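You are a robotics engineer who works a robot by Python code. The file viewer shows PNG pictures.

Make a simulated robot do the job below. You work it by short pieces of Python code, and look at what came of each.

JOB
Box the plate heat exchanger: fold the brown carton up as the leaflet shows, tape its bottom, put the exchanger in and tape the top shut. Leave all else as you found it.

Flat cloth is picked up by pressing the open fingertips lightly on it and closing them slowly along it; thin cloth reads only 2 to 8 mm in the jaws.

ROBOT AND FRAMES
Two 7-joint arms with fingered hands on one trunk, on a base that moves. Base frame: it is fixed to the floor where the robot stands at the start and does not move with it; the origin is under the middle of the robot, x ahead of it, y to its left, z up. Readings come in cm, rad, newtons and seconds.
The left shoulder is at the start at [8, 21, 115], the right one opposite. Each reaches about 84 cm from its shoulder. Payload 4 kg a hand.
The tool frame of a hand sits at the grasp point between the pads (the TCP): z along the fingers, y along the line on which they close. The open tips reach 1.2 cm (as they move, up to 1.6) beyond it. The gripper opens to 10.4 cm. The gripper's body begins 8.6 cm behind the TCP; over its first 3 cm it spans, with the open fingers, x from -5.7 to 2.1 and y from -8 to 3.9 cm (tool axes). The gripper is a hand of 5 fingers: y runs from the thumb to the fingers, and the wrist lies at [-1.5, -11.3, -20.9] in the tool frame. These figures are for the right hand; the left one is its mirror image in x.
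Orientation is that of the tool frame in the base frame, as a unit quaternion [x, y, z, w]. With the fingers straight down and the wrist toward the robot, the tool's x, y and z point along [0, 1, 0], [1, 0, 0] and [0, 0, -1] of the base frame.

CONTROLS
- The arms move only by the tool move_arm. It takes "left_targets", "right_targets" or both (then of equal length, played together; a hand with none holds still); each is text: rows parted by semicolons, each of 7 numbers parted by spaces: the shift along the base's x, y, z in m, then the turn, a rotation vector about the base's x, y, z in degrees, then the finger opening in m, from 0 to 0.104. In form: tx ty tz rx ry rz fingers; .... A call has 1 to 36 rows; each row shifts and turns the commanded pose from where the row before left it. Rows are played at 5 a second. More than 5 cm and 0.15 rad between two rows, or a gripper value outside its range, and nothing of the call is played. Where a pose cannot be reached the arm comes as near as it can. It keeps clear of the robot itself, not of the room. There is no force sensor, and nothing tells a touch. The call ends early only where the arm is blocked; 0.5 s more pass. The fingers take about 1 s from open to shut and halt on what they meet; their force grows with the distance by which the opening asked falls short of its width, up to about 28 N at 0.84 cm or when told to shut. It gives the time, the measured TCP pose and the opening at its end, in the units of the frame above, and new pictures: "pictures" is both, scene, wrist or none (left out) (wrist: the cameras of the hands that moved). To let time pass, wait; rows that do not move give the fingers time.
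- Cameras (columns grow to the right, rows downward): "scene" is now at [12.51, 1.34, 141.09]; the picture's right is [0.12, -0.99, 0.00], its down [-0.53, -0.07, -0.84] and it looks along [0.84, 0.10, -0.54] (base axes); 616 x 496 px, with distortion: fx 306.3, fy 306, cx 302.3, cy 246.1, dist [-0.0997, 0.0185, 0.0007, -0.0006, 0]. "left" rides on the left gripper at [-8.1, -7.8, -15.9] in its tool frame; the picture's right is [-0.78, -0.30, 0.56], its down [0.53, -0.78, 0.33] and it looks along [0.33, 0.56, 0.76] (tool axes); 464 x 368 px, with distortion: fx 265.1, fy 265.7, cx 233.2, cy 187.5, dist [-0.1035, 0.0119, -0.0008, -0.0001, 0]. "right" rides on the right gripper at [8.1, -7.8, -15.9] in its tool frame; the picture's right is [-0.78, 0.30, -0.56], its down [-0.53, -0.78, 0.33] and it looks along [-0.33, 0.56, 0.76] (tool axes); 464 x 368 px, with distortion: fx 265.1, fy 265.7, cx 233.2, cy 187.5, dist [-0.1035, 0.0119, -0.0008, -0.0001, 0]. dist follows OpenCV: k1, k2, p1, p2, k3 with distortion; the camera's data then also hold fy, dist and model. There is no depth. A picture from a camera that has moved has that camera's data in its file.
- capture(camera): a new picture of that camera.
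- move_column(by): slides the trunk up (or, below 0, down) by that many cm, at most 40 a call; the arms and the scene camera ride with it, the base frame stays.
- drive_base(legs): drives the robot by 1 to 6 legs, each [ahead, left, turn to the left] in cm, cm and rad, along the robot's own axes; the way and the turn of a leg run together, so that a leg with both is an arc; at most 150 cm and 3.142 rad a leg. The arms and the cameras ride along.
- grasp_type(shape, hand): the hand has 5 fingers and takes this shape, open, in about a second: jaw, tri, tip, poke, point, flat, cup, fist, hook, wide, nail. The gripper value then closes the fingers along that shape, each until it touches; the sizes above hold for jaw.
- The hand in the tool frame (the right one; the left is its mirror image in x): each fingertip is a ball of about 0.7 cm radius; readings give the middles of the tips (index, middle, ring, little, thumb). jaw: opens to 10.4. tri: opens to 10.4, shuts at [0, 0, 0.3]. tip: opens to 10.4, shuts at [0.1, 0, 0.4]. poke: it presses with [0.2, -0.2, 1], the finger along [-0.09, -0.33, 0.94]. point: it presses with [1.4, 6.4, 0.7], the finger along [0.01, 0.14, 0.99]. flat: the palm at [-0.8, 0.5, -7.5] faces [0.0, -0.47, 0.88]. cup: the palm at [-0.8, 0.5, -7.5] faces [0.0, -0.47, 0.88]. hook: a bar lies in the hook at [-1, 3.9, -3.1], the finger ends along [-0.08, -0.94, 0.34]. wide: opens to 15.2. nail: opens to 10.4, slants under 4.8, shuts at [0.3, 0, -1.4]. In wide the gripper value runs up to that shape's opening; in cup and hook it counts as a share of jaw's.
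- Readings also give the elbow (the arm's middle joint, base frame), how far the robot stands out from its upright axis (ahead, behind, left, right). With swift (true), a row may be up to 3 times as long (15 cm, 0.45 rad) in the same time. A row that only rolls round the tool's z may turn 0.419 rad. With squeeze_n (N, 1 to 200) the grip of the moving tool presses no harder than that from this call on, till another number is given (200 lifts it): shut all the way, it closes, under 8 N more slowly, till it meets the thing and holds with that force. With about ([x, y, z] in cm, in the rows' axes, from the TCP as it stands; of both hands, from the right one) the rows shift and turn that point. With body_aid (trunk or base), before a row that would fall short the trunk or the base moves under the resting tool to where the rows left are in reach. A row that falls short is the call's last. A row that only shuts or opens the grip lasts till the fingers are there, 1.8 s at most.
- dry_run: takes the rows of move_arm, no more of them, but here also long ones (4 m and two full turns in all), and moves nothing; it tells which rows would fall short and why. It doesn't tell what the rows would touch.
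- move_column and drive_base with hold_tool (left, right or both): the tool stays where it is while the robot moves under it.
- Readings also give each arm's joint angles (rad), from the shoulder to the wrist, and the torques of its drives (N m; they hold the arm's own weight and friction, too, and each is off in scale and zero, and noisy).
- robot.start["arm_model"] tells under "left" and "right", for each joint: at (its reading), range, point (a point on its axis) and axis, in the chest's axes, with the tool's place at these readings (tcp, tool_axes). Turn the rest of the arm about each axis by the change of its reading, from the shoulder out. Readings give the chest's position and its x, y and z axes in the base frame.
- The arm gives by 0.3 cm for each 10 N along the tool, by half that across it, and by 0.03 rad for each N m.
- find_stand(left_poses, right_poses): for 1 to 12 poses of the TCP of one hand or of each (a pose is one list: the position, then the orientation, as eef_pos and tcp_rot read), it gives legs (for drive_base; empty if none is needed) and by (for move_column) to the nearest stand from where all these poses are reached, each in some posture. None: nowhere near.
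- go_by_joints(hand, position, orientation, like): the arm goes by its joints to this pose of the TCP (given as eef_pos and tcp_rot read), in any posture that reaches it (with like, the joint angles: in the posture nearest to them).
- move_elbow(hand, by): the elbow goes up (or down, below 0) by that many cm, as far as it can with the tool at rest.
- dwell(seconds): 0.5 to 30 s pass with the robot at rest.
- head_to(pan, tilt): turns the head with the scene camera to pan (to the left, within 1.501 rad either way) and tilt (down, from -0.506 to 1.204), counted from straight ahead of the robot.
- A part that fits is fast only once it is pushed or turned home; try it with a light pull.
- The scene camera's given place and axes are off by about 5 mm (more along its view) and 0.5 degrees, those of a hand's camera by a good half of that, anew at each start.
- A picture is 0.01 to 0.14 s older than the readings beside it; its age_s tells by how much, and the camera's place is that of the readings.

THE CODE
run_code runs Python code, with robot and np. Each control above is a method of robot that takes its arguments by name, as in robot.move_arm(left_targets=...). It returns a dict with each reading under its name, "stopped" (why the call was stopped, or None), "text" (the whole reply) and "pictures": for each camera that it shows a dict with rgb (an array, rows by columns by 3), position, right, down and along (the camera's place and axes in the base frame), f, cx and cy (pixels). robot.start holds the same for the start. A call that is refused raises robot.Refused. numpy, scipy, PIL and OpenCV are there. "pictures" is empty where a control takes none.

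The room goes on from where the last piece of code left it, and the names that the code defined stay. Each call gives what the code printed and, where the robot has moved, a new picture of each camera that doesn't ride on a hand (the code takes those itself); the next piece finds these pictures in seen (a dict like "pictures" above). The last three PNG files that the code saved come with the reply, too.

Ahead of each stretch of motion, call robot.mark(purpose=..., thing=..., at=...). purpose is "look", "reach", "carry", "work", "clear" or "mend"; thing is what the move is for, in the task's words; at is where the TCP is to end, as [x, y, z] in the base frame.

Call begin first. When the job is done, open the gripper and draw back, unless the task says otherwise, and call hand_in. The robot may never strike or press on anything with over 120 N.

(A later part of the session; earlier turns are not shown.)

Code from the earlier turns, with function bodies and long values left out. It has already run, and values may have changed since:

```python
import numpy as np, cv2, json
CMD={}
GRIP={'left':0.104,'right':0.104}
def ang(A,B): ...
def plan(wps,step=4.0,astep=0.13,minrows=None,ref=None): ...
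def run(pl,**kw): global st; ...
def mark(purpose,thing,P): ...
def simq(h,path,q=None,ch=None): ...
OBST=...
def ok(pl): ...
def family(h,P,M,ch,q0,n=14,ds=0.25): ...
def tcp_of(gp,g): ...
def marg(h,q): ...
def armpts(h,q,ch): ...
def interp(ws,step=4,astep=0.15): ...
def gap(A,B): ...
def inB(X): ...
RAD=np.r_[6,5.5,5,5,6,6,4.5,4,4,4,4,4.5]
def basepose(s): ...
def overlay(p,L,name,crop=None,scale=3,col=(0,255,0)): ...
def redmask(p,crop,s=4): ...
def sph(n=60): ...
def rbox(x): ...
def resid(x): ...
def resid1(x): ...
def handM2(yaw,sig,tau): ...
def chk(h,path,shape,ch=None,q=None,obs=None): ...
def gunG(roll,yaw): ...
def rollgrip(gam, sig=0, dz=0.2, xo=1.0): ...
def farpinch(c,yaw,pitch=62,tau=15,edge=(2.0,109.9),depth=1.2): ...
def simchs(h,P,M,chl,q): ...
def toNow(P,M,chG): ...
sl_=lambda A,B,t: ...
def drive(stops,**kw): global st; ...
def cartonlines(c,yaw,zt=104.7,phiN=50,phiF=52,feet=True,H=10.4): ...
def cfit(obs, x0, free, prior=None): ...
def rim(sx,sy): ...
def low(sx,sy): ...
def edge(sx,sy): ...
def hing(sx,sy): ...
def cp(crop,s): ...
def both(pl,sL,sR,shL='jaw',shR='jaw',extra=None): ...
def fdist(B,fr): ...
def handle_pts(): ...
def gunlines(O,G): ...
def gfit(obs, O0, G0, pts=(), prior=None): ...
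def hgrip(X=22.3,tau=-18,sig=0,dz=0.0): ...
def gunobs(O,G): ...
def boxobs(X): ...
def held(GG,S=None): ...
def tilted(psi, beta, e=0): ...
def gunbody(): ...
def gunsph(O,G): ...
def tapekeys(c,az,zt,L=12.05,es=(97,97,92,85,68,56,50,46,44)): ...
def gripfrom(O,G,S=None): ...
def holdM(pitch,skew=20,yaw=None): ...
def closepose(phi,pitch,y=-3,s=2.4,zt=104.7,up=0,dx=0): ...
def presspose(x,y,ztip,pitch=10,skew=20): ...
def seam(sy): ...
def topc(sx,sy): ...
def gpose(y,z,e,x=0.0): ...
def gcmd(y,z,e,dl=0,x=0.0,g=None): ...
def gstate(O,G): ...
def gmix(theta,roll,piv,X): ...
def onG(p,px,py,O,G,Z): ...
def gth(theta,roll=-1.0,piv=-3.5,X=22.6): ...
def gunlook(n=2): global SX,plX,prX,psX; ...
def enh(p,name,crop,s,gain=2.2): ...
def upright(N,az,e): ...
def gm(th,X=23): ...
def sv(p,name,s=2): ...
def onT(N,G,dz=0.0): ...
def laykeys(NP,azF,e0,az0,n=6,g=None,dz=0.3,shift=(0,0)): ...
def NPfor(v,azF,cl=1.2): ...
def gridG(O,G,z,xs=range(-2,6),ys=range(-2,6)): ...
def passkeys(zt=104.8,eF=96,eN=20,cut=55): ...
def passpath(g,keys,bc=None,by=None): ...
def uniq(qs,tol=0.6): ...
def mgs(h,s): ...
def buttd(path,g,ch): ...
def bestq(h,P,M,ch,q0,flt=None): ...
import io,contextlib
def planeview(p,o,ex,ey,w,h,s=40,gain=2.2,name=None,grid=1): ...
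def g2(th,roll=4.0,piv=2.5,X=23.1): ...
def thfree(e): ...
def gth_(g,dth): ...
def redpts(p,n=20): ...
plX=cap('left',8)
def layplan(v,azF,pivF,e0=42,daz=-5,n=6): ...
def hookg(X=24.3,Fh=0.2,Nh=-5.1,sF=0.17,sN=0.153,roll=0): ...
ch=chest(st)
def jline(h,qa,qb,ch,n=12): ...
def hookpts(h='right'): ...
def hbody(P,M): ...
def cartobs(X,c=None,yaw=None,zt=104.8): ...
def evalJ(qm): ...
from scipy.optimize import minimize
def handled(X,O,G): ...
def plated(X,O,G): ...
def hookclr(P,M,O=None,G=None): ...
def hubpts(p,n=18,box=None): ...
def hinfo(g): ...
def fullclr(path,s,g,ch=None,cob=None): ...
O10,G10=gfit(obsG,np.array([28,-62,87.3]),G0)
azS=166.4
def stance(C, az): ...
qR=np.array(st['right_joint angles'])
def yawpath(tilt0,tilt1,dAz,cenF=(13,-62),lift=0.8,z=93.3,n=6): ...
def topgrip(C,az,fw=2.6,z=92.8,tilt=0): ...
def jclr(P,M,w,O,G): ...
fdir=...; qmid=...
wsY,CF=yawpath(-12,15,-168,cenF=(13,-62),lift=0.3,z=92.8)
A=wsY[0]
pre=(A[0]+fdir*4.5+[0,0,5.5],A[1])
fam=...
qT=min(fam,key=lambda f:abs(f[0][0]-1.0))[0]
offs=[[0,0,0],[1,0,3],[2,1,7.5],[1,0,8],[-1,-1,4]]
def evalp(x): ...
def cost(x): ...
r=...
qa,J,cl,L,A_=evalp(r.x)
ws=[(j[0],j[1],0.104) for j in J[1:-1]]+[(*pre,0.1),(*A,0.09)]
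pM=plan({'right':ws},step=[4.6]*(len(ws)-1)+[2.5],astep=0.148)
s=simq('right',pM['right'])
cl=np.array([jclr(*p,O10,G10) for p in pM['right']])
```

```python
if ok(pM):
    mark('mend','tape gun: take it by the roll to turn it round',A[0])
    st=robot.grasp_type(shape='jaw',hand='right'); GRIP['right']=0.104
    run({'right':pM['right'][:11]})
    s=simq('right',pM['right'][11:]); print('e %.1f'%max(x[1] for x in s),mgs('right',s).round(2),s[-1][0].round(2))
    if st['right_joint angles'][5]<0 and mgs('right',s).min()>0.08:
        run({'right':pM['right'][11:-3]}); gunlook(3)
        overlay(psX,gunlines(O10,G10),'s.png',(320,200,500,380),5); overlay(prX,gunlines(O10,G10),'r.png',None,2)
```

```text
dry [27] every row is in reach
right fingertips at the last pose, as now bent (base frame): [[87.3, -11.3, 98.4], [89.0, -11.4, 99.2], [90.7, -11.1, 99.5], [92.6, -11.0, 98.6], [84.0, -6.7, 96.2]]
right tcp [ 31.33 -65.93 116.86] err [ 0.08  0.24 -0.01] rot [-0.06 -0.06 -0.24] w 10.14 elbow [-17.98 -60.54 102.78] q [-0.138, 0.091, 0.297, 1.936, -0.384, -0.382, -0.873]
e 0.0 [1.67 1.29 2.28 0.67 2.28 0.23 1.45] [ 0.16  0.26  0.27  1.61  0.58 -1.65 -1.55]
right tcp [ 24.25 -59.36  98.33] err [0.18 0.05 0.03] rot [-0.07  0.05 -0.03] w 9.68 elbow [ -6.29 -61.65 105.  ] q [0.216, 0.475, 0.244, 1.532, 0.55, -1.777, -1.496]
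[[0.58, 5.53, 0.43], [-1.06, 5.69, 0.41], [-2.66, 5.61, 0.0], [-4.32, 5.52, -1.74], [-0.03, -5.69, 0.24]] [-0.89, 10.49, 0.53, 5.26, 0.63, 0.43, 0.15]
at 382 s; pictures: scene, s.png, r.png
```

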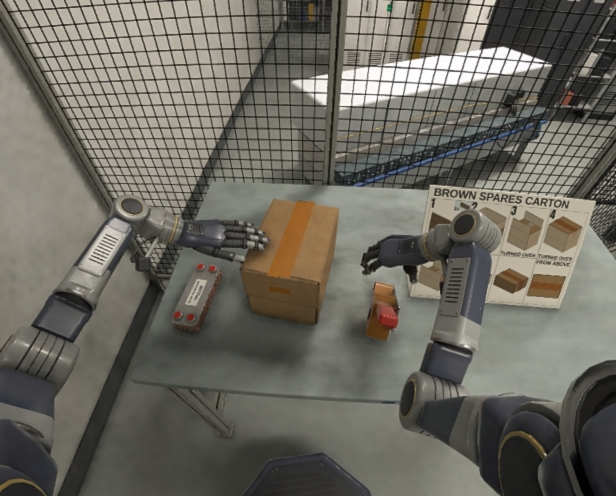

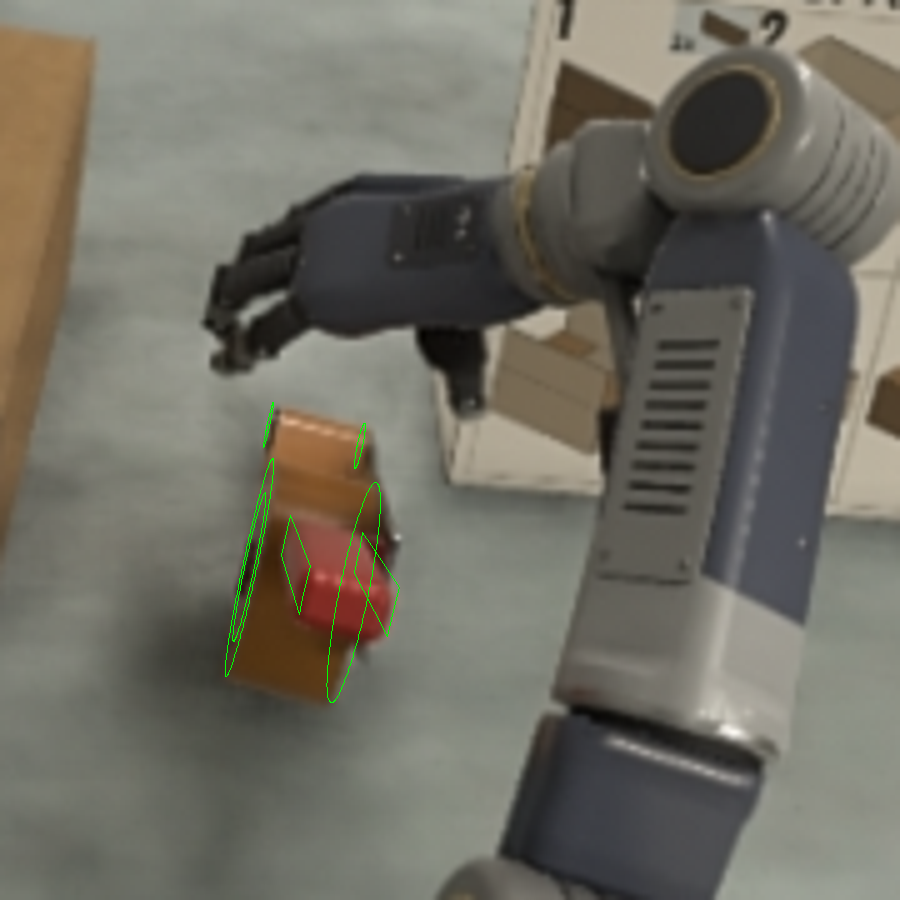

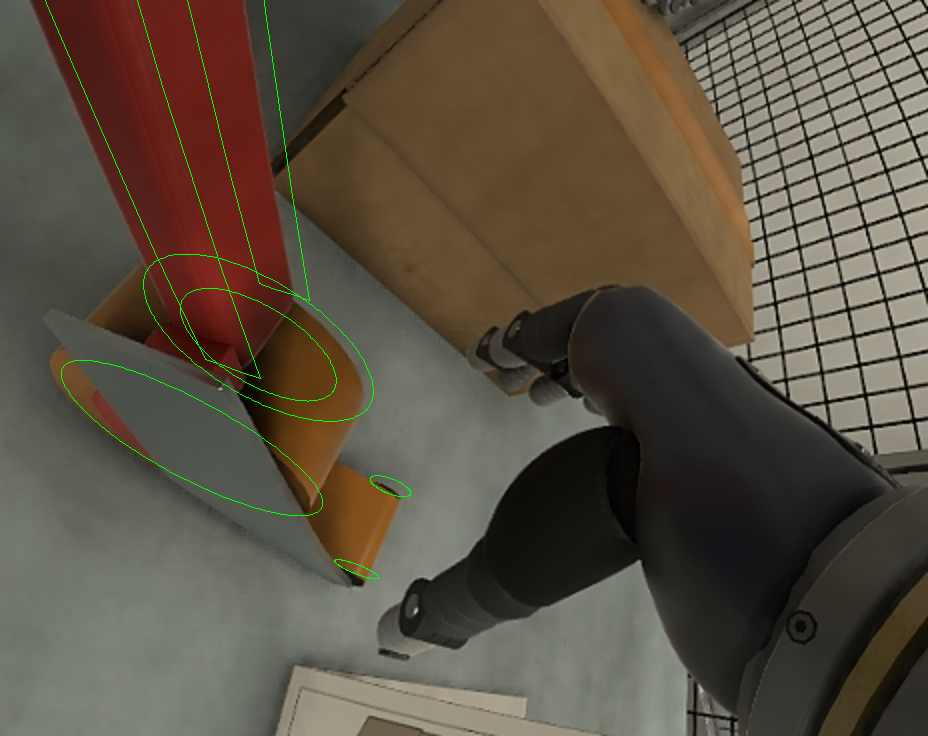

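```python
sh=G10[:,2]*0.25
wsY=[(p+sh*(1-i/6),m) for i,(p,m) in enumerate(wsY)]; A=wsY[0]
pM=plan({'right':[(A[0],A[1],0.09)]},step=2.5); s=simq('right',pM['right']); print([jclr(*p,O10+sh,G10) for p in pM['right']])
pa=interp(wsY,3,0.13); s2=simq('right',pa,s[-1][0]); print('yaw',len(pa),'e %.1f'%max(x[1] for x in s2),mgs('right',s2).round(2))
o=[]
for (p,m),x,t in zip(pa,s2,np.linspace(0,1,len(pa)+1)[1:]):
    az=np.degrees(np.arctan2(-m[0,1],m[1,1]))+180; Cc=p[:2]+2.6*np.array([np.cos(np.radians(az)),np.sin(np.radians(az))]); Og,Gg=stance(Cc,az); Gs=gunsph(Og,Gg); Ar=np.c_[armpts('right',x[0],ch),RAD]
    o.append([round(gap(Gs,Ar),1),*jclr(p,m,0.053,Og,Gg)[::3],round(float((cartobs(Gs[:,:3])-Gs[:,3]).min()),1),round(float((OBST['leaflet'](Gs[:,:3])-Gs[:,3]).min()),1),round(float((cartobs(Ar[:,:3])-RAD).min()),1),jclr(p,m,0.053,Og,Gg)[5]])
print(np.array(o).min(0),'(gun-arm, hand-handle, hand-table, gun-box, gun-leaf, arm-box, hand-box)')
if ok(pM):
    run(pM); run(plan({'right':[(A[0],A[1],0.0)]}),squeeze_n=16); gunlook(2)
    overlay(psX,gunlines(O10,G10),'s.png',(320,200,500,380),5); overlay(prX,gunlines(O10,G10),'r.png',None,2)
```

```text
[[5.3, 2.8, 2.8, 9.3, 10.2, 7.8], [3.3, 1.6, 1.6, 7.5, 10.8, 8.0], [0.9, 0.8, 0.9, 5.6, 11.3, 8.1]]
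yaw 24 e 0.0 [1.7  0.94 2.29 0.51 2.16 0.14 1.1 ]
[7.  1.1 5.6 5.3 3.2 9.5 8.4] (gun-arm, hand-handle, hand-table, gun-box, gun-leaf, arm-box, hand-box)
dry [3] every row is in reach
right fingertips at the last pose, as now bent (base frame): [[88.2, -6.0, 92.2], [89.8, -5.7, 92.6], [91.3, -5.5, 93.3], [92.5, -5.6, 95.4], [90.1, -17.2, 92.6]]
right tcp [ 19.96 -58.55  92.8 ] err [ 0.33  0.05 -0.  ] rot [-0.34 -0.1  -0.16] w 9.05 elbow [-12.92 -61.1  103.27] q [0.192, 0.26, 0.25, 1.609, 0.585, -1.655, -1.553]
right tcp [ 19.99 -58.55  92.82] err [0.36 0.05 0.02] rot [-0.34 -0.1  -0.16] w 4.9 elbow [-13.   -61.19 103.03] q [0.192, 0.262, 0.25, 1.609, 0.585, -1.655, -1.552]
[[0.56, 2.79, 0.31], [-1.08, 2.81, 0.38], [-2.71, 2.41, 0.03], [-4.36, 4.29, -1.33], [-0.04, -3.72, 0.29]] [-0.31, 7.67, 0.82, 5.93, 0.66, 0.2, 0.06]
at 385 s; pictures: scene, s.png, r.png
```

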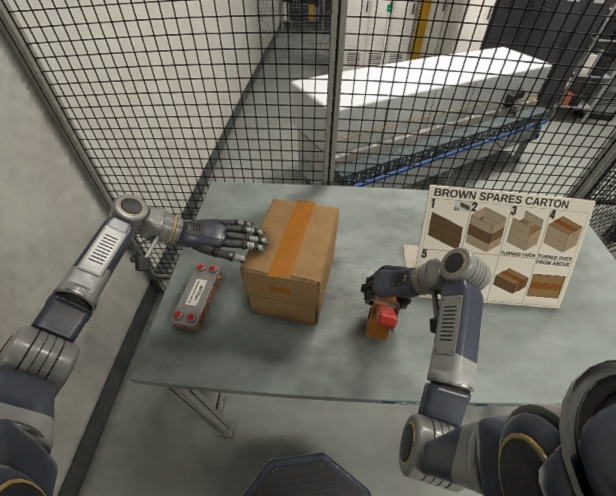

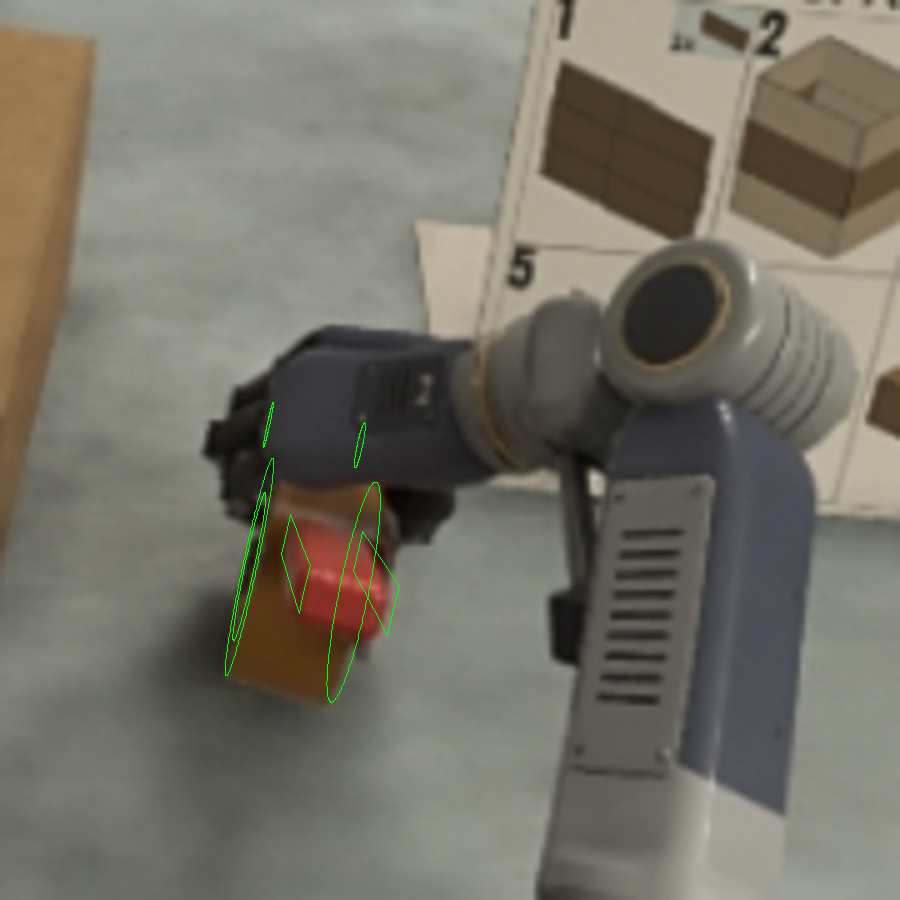

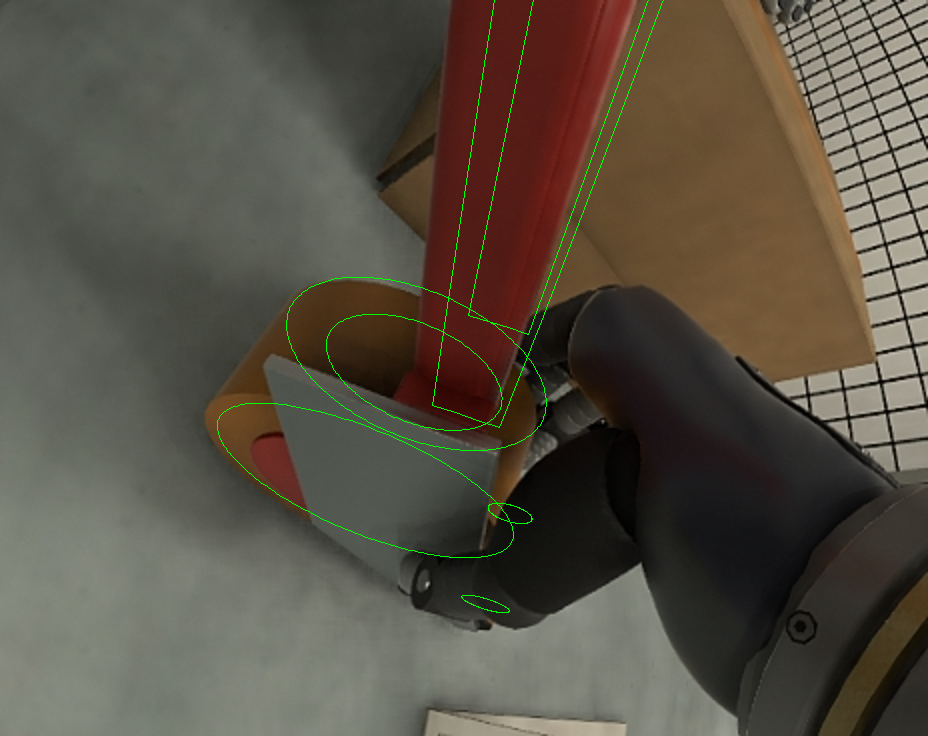

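```python
pM=plan({'right':[(p,m,0.0) for p,m in wsY[1:]]},step=3,astep=0.13); s=simq('right',pM['right']); print(len(s),mgs('right',s).round(2))
if ok(pM):
    mark('mend','tape gun: turn it half round',wsY[-1][0]); n=len(s); run({'right':pM['right'][:n//2]}); gunlook(2)
    sv(psX,'s.png',2); sv(prX,'r.png',2)
```

```text
24 [1.69 0.94 2.29 0.51 2.16 0.15 1.1 ]
dry [24] every row is in reach
right fingertips at the last pose, as now bent (base frame): [[86.9, -19.0, 92.8], [85.3, -19.5, 92.4], [83.6, -19.7, 92.4], [82.5, -22.1, 93.2], [84.1, -13.1, 92.8]]
right tcp [ 13.1  -61.06  93.03] err [ 0.14  0.05 -0.07] rot [-0.15  0.2  -0.23] w 4.6 elbow [-26.75 -62.34 103.79] q [0.077, -0.208, 0.091, 2.058, -0.061, -1.21, 0.168]
[[0.56, 2.79, 0.31], [-1.08, 2.81, 0.38], [-2.75, 2.14, 0.01], [-4.31, 4.09, -1.18], [0.04, -3.56, 0.31]] [-0.65, 3.83, 1.12, 7.59, -0.02, 1.04, 0.12]
at 388 s; pictures: scene, s.png, r.png
```

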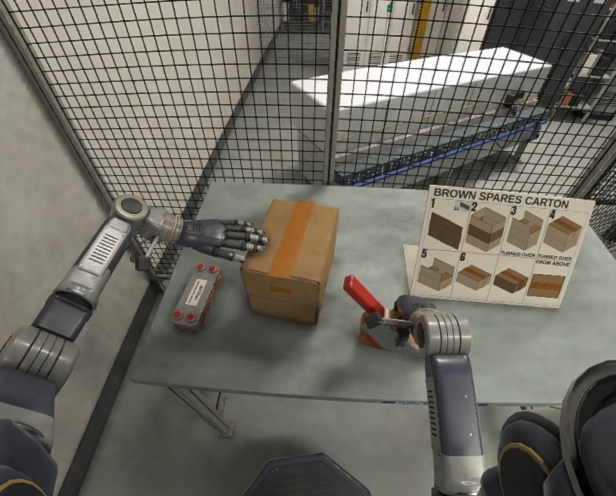

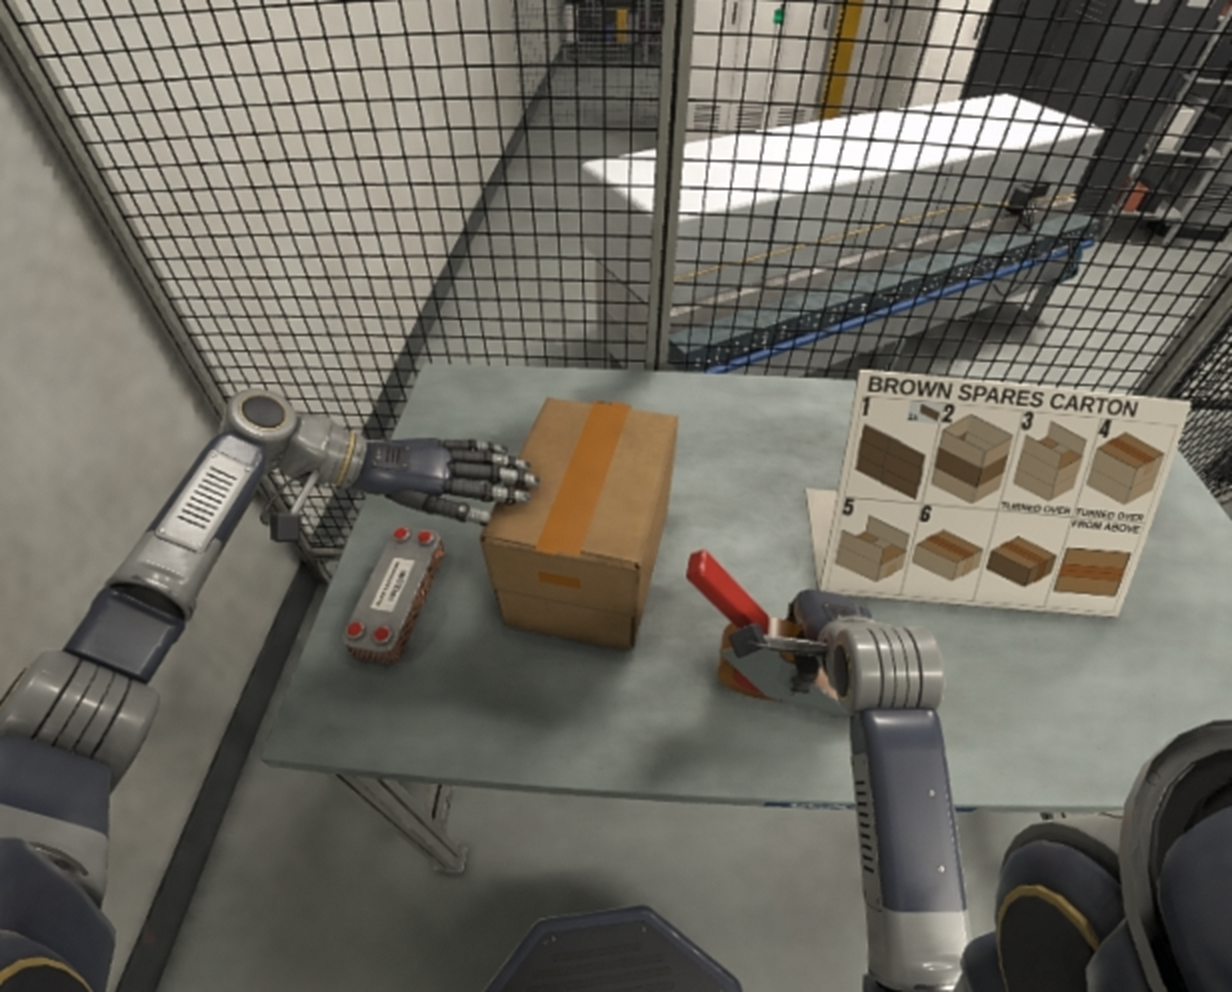

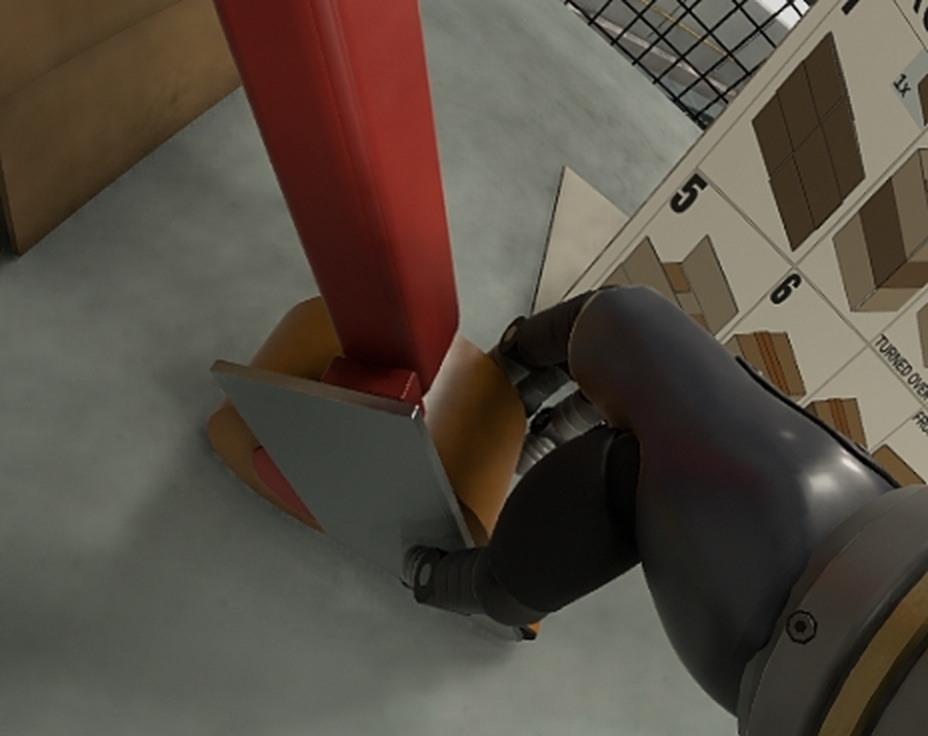

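```python
rest=pM['right'][n//2:]; rest[-1]=(rest[-1][0]-[0,0,0.45],rest[-1][1],0.0); rest[-2]=(rest[-2][0]-[0,0,0.2],rest[-2][1],0.0)
run({'right':rest}); gunlook(3); OF,GF=stance(CF,azS-168)
overlay(psX,gunlines(OF,GF),'s.png',(320,200,500,380),5); overlay(prX,gunlines(OF,GF),'r.png',None,2); overlay(plX,gunlines(OF,GF),'l.png',(240,0,400,130),5)
```

```text
right tcp [ 14.1  -61.88  93.01] err [ 0.1  -0.01  0.36] rot [-0.41 -0.31 -0.05] w 4.58 elbow [-18.71 -61.78 102.74] q [-0.017, 0.073, -0.222, 1.775, -0.709, -1.854, 1.904]
[[0.6, 2.73, 0.35], [-1.08, 2.81, 0.38], [-2.84, 2.14, -0.08], [-4.31, 4.09, -1.18], [-0.1, -3.59, 0.27]] [-0.12, 3.28, 1.47, 3.6, -0.34, -0.39, 0.11]
at 391 s; pictures: scene, s.png, r.png, l.png
```

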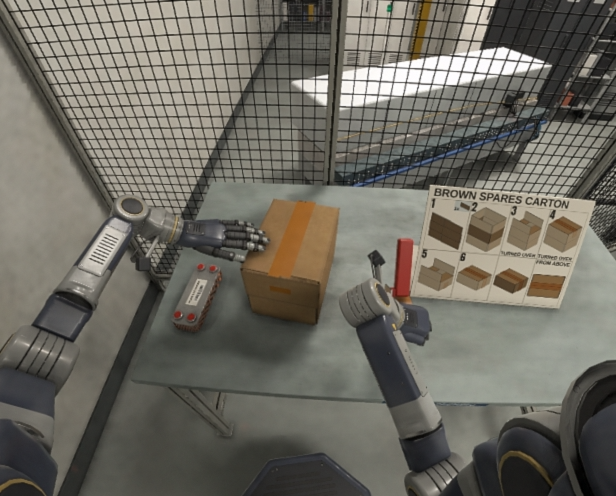

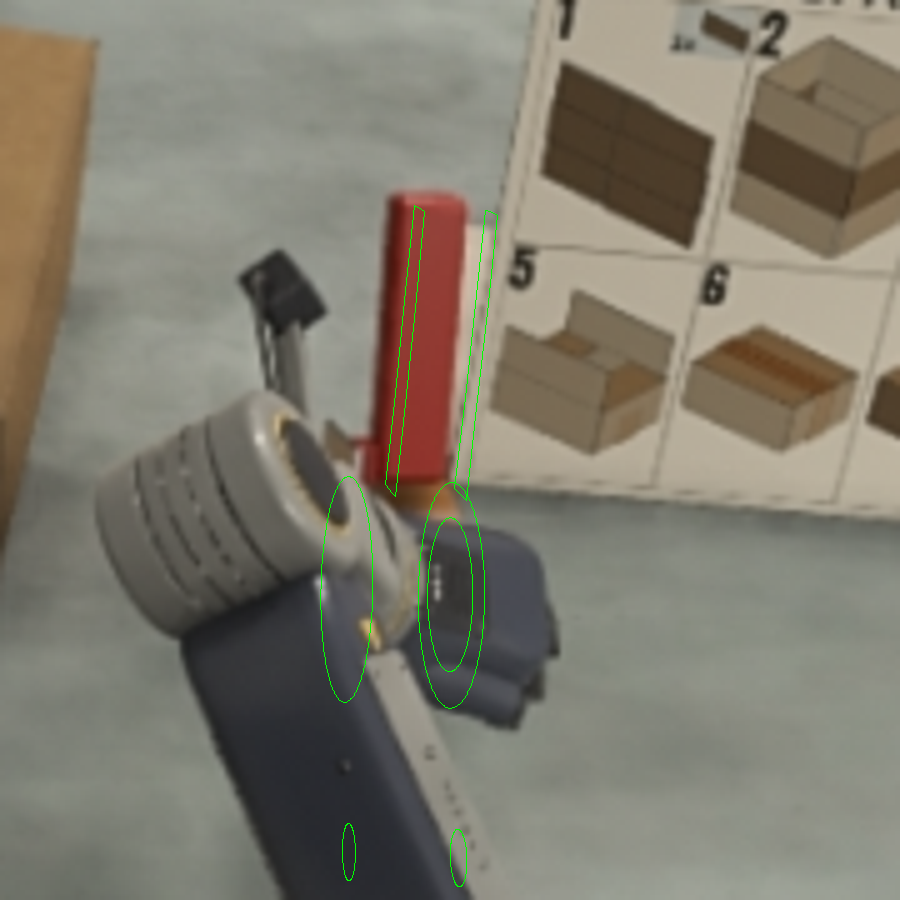

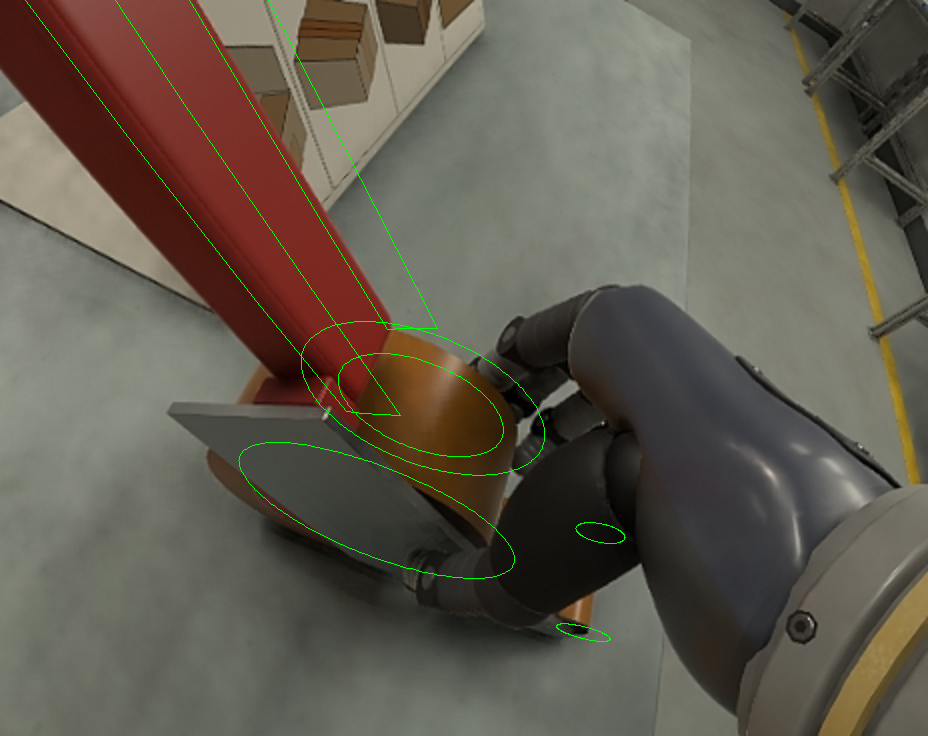

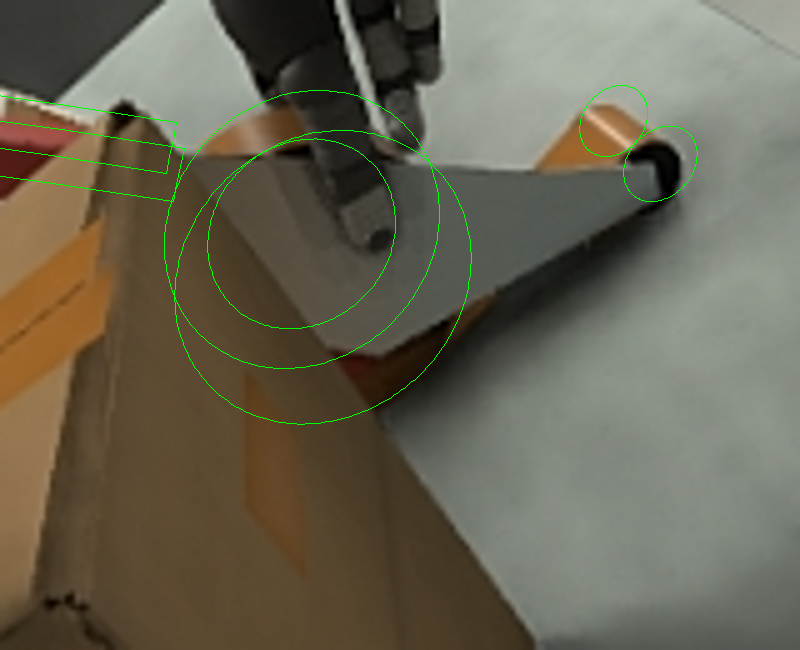

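```python
P0,M0=CMD['right']; OF=OF+[0.5,0.6,0]
ws=[(P0+[0,0,0.3],M0,0.088),(P0+[-2.0,0,4.0],M0,0.095),(P0+[-4,-2,7.5],M0,0.095)]
pM=plan({'right':ws},step=4,minrows=[2,1,1]); s=simq('right',pM['right']); print(len(s),mgs('right',s).round(2),[jclr(*p,OF,GF) for p in pM['right']])
qE=s[-1][0]
Pg,Mg=tcp_of((OF,GF),hgrip(22.0,-18)); preS=(Pg-GF[:,2]*7,Mg)
with contextlib.redirect_stdout(io.StringIO()): fam=family('right',*preS,ch,np.array([0.6,0.0,-0.3,1.6,1.3,-1.3,0.9]),n=8,ds=0.3)
for f in fam: print(f[0].round(2),f[1].round(0),round(marg('right',f[0]),2))
for w in (0.05,0.06,0.07): print(w,jclr(Pg,Mg,w,OF,GF))
if ok(pM):
    mark('clear','tape gun',ws[-1][0]); run(pM,squeeze_n=200); gunlook(3)
    overlay(psX,gunlines(OF,GF),'s.png',(320,200,500,380),5); overlay(prX,gunlines(OF,GF),'r.png',None,2); overlay(plX,gunlines(OF,GF),'l.png',(240,0,400,130),5)
```

```text
6 [1.03 1.21 1.91 0.5  2.04 0.   1.1 ] [[4.1, -1.1, -1.2, 5.3, 14.2, 8.8], [4.5, 0.6, 0.6, 5.5, 14.0, 8.9], [5.2, 1.2, 1.2, 6.9, 15.4, 10.0], [6.2, 2.1, 2.1, 9.2, 17.5, 11.9], [6.7, 3.5, 3.4, 10.9, 19.2, 13.7], [7.5, 5.1, 5.0, 12.7, 20.7, 15.9]]
[ 0.19  0.6   1.35  1.18  0.66 -1.98  0.42] [ -2. -60. 108.] 0.03
[ 0.24  0.5   1.16  1.18  0.83 -1.91  0.49] [ -5. -61. 106.] 0.1
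[ 0.34  0.43  0.95  1.18  0.98 -1.84  0.55] [ -7. -62. 105.] 0.16
[ 0.46  0.38  0.73  1.18  1.1  -1.78  0.59] [ -9. -63. 104.] 0.23
[ 0.61  0.34  0.5   1.18  1.19 -1.72  0.61] [-11. -64. 104.] 0.28
[ 0.77  0.32  0.26  1.18  1.28 -1.67  0.63] [-12. -65. 103.] 0.34
[ 0.93  0.31  0.03  1.18  1.36 -1.62  0.64] [-13. -67. 103.] 0.39
[ 1.1   0.32 -0.2   1.18  1.43 -1.57  0.65] [-15. -68. 103.] 0.44
[ 1.26  0.33 -0.44  1.18  1.51 -1.52  0.66] [-16. -69. 104.] 0.49
[ 1.41  0.36 -0.67  1.18  1.6  -1.46  0.66] [-17. -71. 104.] 0.46
[ 1.54  0.41 -0.9   1.18  1.71 -1.39  0.65] [-18. -73. 105.] 0.33
[ 1.64  0.49 -1.12  1.18  1.84 -1.3   0.63] [-19. -75. 106.] 0.22
[ 1.71  0.58 -1.32  1.18  1.99 -1.21  0.6 ] [-20. -78. 107.] 0.16
[ 1.74  0.68 -1.5   1.18  2.17 -1.12  0.54] [-21. -80. 109.] 0.13
[ 1.74  0.79 -1.66  1.18  2.37 -1.04  0.47] [-21. -83. 112.] 0.13
0.05 [1.4, 1.4, 0.2, 7.8, 8.1, 15.6]
0.06 [1.8, 1.4, 0.3, 7.8, 7.7, 15.6]
0.07 [2.2, 1.5, 0.4, 7.8, 7.2, 15.5]
dry [6] every row is in reach
right fingertips at the last pose, as now bent (base frame): [[83.8, -22.2, 99.9], [82.3, -22.8, 99.4], [80.4, -22.8, 99.4], [79.4, -25.2, 100.1], [81.1, -16.5, 99.8]]
right tcp [ 10.04 -63.93 100.04] err [ 0.03 -0.05 -0.11] rot [ 0.1  -0.06  0.01] w 9.54 elbow [-20.07 -60.68 102.54] q [-0.824, 0.056, 0.63, 2.077, -0.815, -2.012, 1.656]
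[[0.59, 5.43, 0.33], [-1.02, 5.42, 0.44], [-2.85, 5.53, -0.04], [-4.27, 5.45, -1.71], [-0.02, -5.45, 0.32]] [-0.25, 3.44, 0.39, 4.55, -0.94, 0.25, 0.11]
at 393 s; pictures: scene, s.png, r.png, l.png
```

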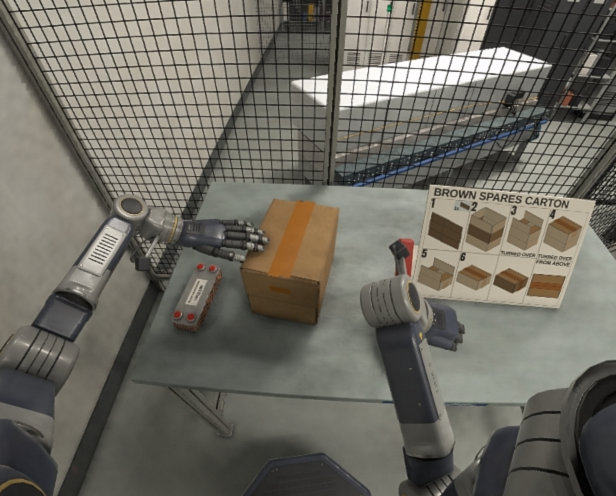

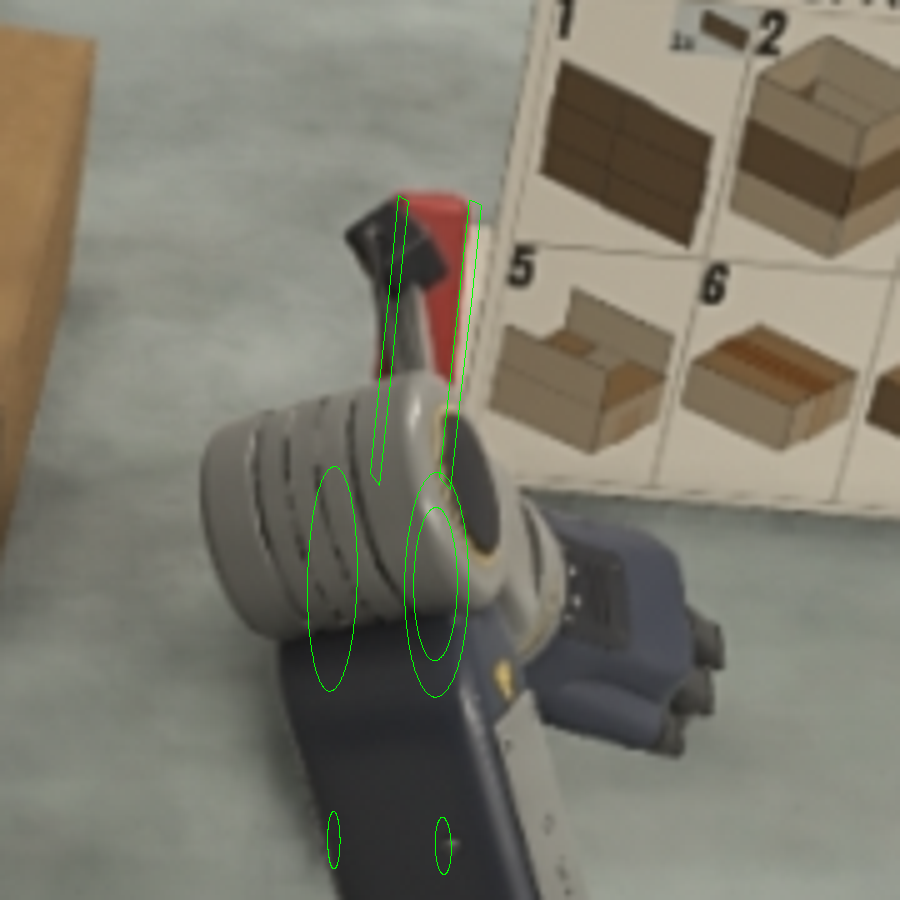

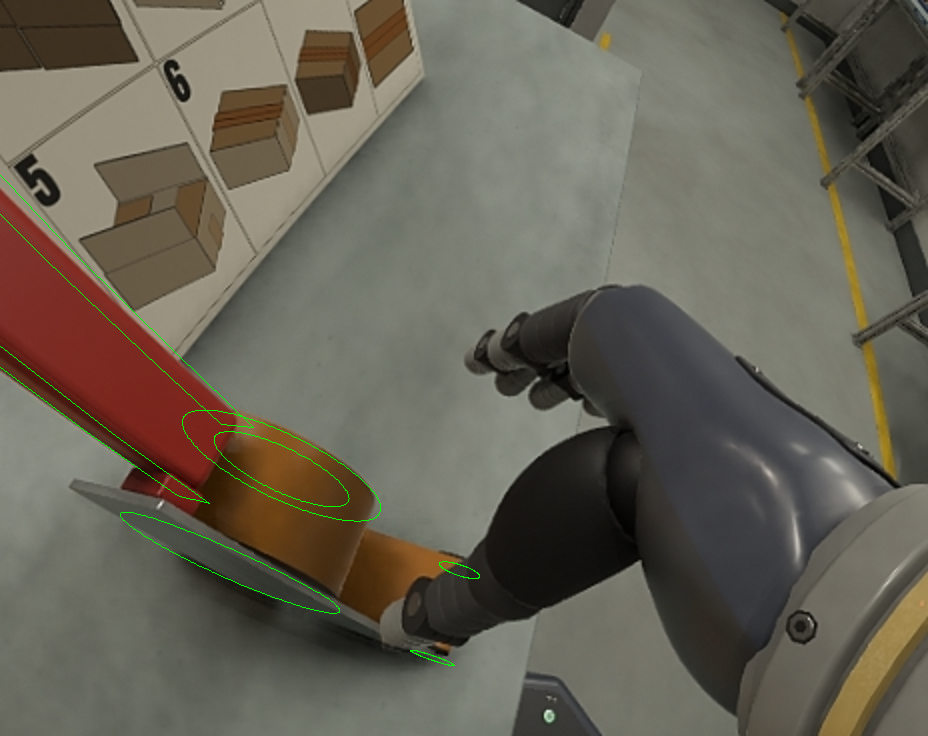

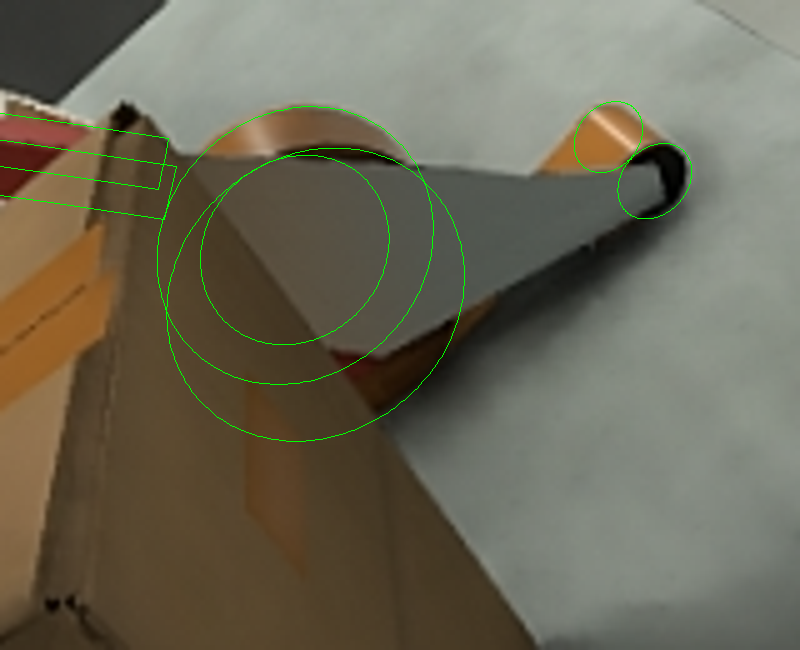

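```python
OF=OF+[0,0.15,0]
Pg,Mg=tcp_of((OF,GF),hgrip(22.0,-18)); preS=(Pg-GF[:,2]*6.5+GF[:,0]*0.5,Mg)
qR=np.array(st['right_joint angles']); P0,M0=CMD['right']
def tryswing(mids):
    ws=[(P0+(preS[0]-P0)*t+np.array(o),sl_(M0,Mg,tr),0.085) for t,tr,o in mids]+[(*preS,0.062),(Pg,Mg,0.052)]
    pM=plan({'right':ws},step=[4]*(len(ws)-1)+[2.2],astep=0.14); s=simq('right',pM['right']); cl=np.array([jclr(*p,OF,GF) for p in pM['right']])
    al=min((OBST['leaflet'](armpts('right',x[0],ch))-RAD).min() for x in s); ag=min(gap(gunsph(OF,GF),np.c_[armpts('right',x[0],ch),RAD]) for x in s)
    print(len(s),'e %.1f'%max(x[1] for x in s),mgs('right',s).round(2),s[-1][0].round(2),cl[:-4].min(0),'armleaf %.1f armgun %.1f'%(al,ag)); return pM,s
for mids in ([(0.3,0.5,(0,-2,0))],[(0.2,0.35,(0,-2,0)),(0.55,0.8,(0,-3,0))],[(0.35,0.3,(0,-3,0)),(0.6,0.75,(0,-4,1))]):
    pM,s=tryswing(mids)
```

```text
17 e 0.0 [1.08 0.93 1.17 0.31 1.94 0.06 1.35] [-0.19  0.41  1.39  1.36  0.93 -1.78  0.56] [ 4.5  5.6  4.1  8.5  7.1 16.6] armleaf 18.3 armgun 12.3
17 e 0.0 [1.08 0.94 1.17 0.31 1.94 0.06 1.36] [-0.19  0.41  1.39  1.36  0.93 -1.78  0.56] [ 4.9  5.5  4.4  7.7  7.4 16.5] armleaf 18.3 armgun 12.3
17 e 0.0 [1.11 1.15 1.21 0.38 1.91 0.1  1.4 ] [-0.18  0.39  1.35  1.36  0.96 -1.76  0.57] [ 5.2  5.1  5.   8.5  7.1 17. ] armleaf 18.3 armgun 12.4
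at 393 s; pictures: none, as the robot has not moved
```

```python
if ok(pM):
    mark('reach','tape gun',Pg); run({'right':pM['right'][:-3]}); gunlook(3)
    overlay(psX,gunlines(OF,GF),'s.png',(340,200,520,400),5); overlay(prX,gunlines(OF,GF),'r.png',None,2)
```

```text
dry [17] every row is in reach
right fingertips at the last pose, as now bent (base frame): [[97.2, -11.5, 98.8], [96.1, -11.3, 97.6], [95.1, -11.5, 96.2], [94.2, -13.2, 94.7], [89.0, -14.3, 105.4]]
right tcp [ 22.74 -68.15 102.12] err [ 0.13 -0.15 -0.01] rot [ 0.23 -0.22  0.05] w 6.59 elbow [ -4.54 -59.84 106.31] q [0.206, 0.522, 1.206, 1.19, 0.815, -1.916, 0.489]
[[0.67, 3.82, 0.47], [-1.1, 3.76, 0.35], [-2.68, 3.94, 0.06], [-4.27, 4.08, -1.22], [0.0, -4.15, 0.29]] [-0.96, 8.57, -0.58, 5.15, 1.05, -0.16, 0.06]
at 396 s; pictures: scene, s.png, r.png
```

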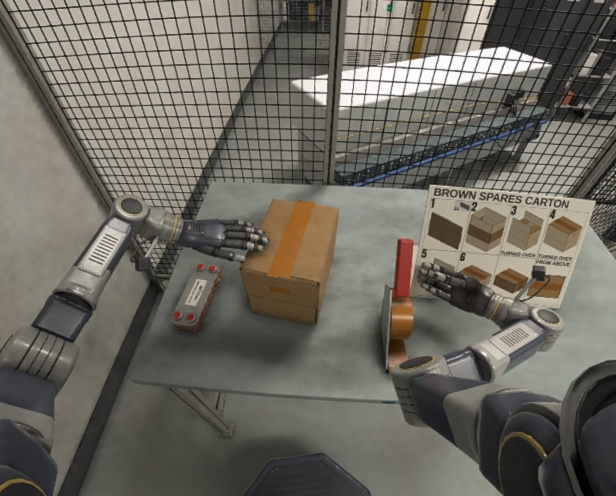

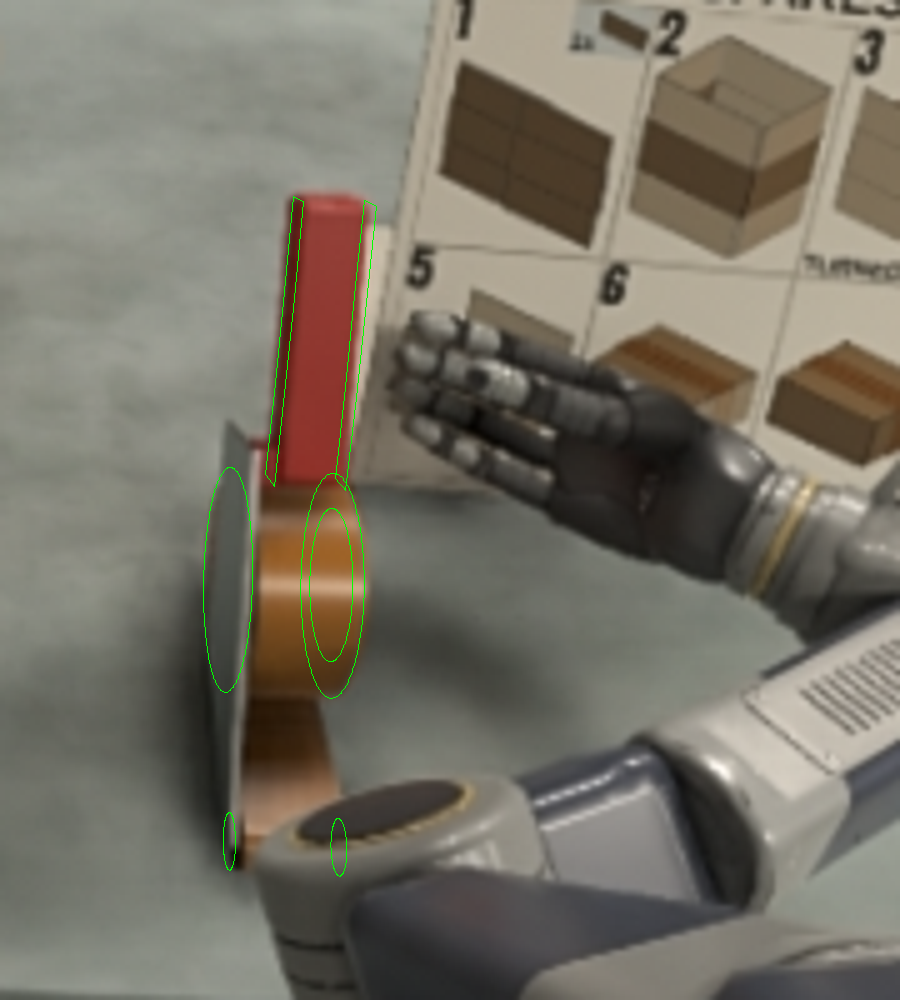

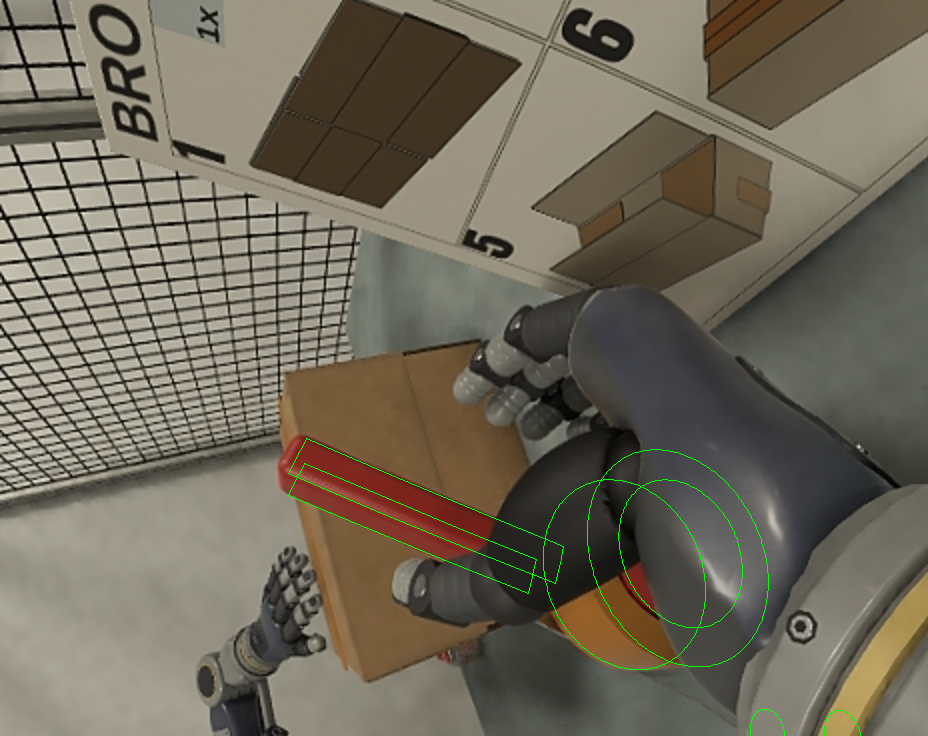

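```python
OF,GF=stance(CF+[0.65,0.65],0.0)
Pg,Mg=tcp_of((OF,GF),hgrip(22.1,-18))
pM=plan({'right':[(Pg,Mg,0.052)]},step=2.2); s=simq('right',pM['right']); print(mgs('right',s).round(2),[jclr(*p,OF,GF) for p in pM['right']])
if ok(pM):
    run(pM); run(plan({'right':[(Pg,Mg,0.0)]}),squeeze_n=200); gunlook(3)
    overlay(psX,gunlines(OF,GF),'s.png',(340,200,520,400),5); overlay(prX,gunlines(OF,GF),'r.png',None,2)
```

```text
[1.74 1.56 1.25 1.21 1.93 0.13 2.44] [[2.4, 5.5, 2.0, 8.1, 6.9, 19.6], [1.6, 3.4, 0.9, 8.0, 7.2, 17.5], [1.5, 1.5, 0.3, 7.9, 7.9, 15.3]]
dry [3] every row is in reach
right fingertips at the last pose, as now bent (base frame): [[96.3, -11.7, 99.9], [95.1, -11.6, 98.7], [94.1, -11.8, 97.3], [93.4, -12.8, 95.8], [90.2, -13.9, 104.5]]
right tcp [ 22.72 -61.38 101.83] err [ 0.09  0.07 -0.04] rot [-0.08 -0.02  0.1 ] w 5.02 elbow [ -9.5  -57.1  104.76] q [-0.103, 0.386, 1.258, 1.326, 0.976, -1.77, 0.572]
right tcp [ 22.74 -61.37 101.79] err [ 0.1   0.08 -0.08] rot [-0.07 -0.15  0.19] w 1.92 elbow [ -9.   -56.55 104.57] q [-0.101, 0.386, 1.257, 1.325, 0.976, -1.772, 0.571]
[[0.59, 1.28, 0.39], [-1.13, 1.46, 0.28], [-2.71, 1.42, -0.03], [-4.17, 1.38, -1.22], [-0.01, -2.21, 0.27]] [-0.8, 7.18, -0.43, 5.84, 1.33, -0.36, 0.13]
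at 399 s; pictures: scene, s.png, r.png
```

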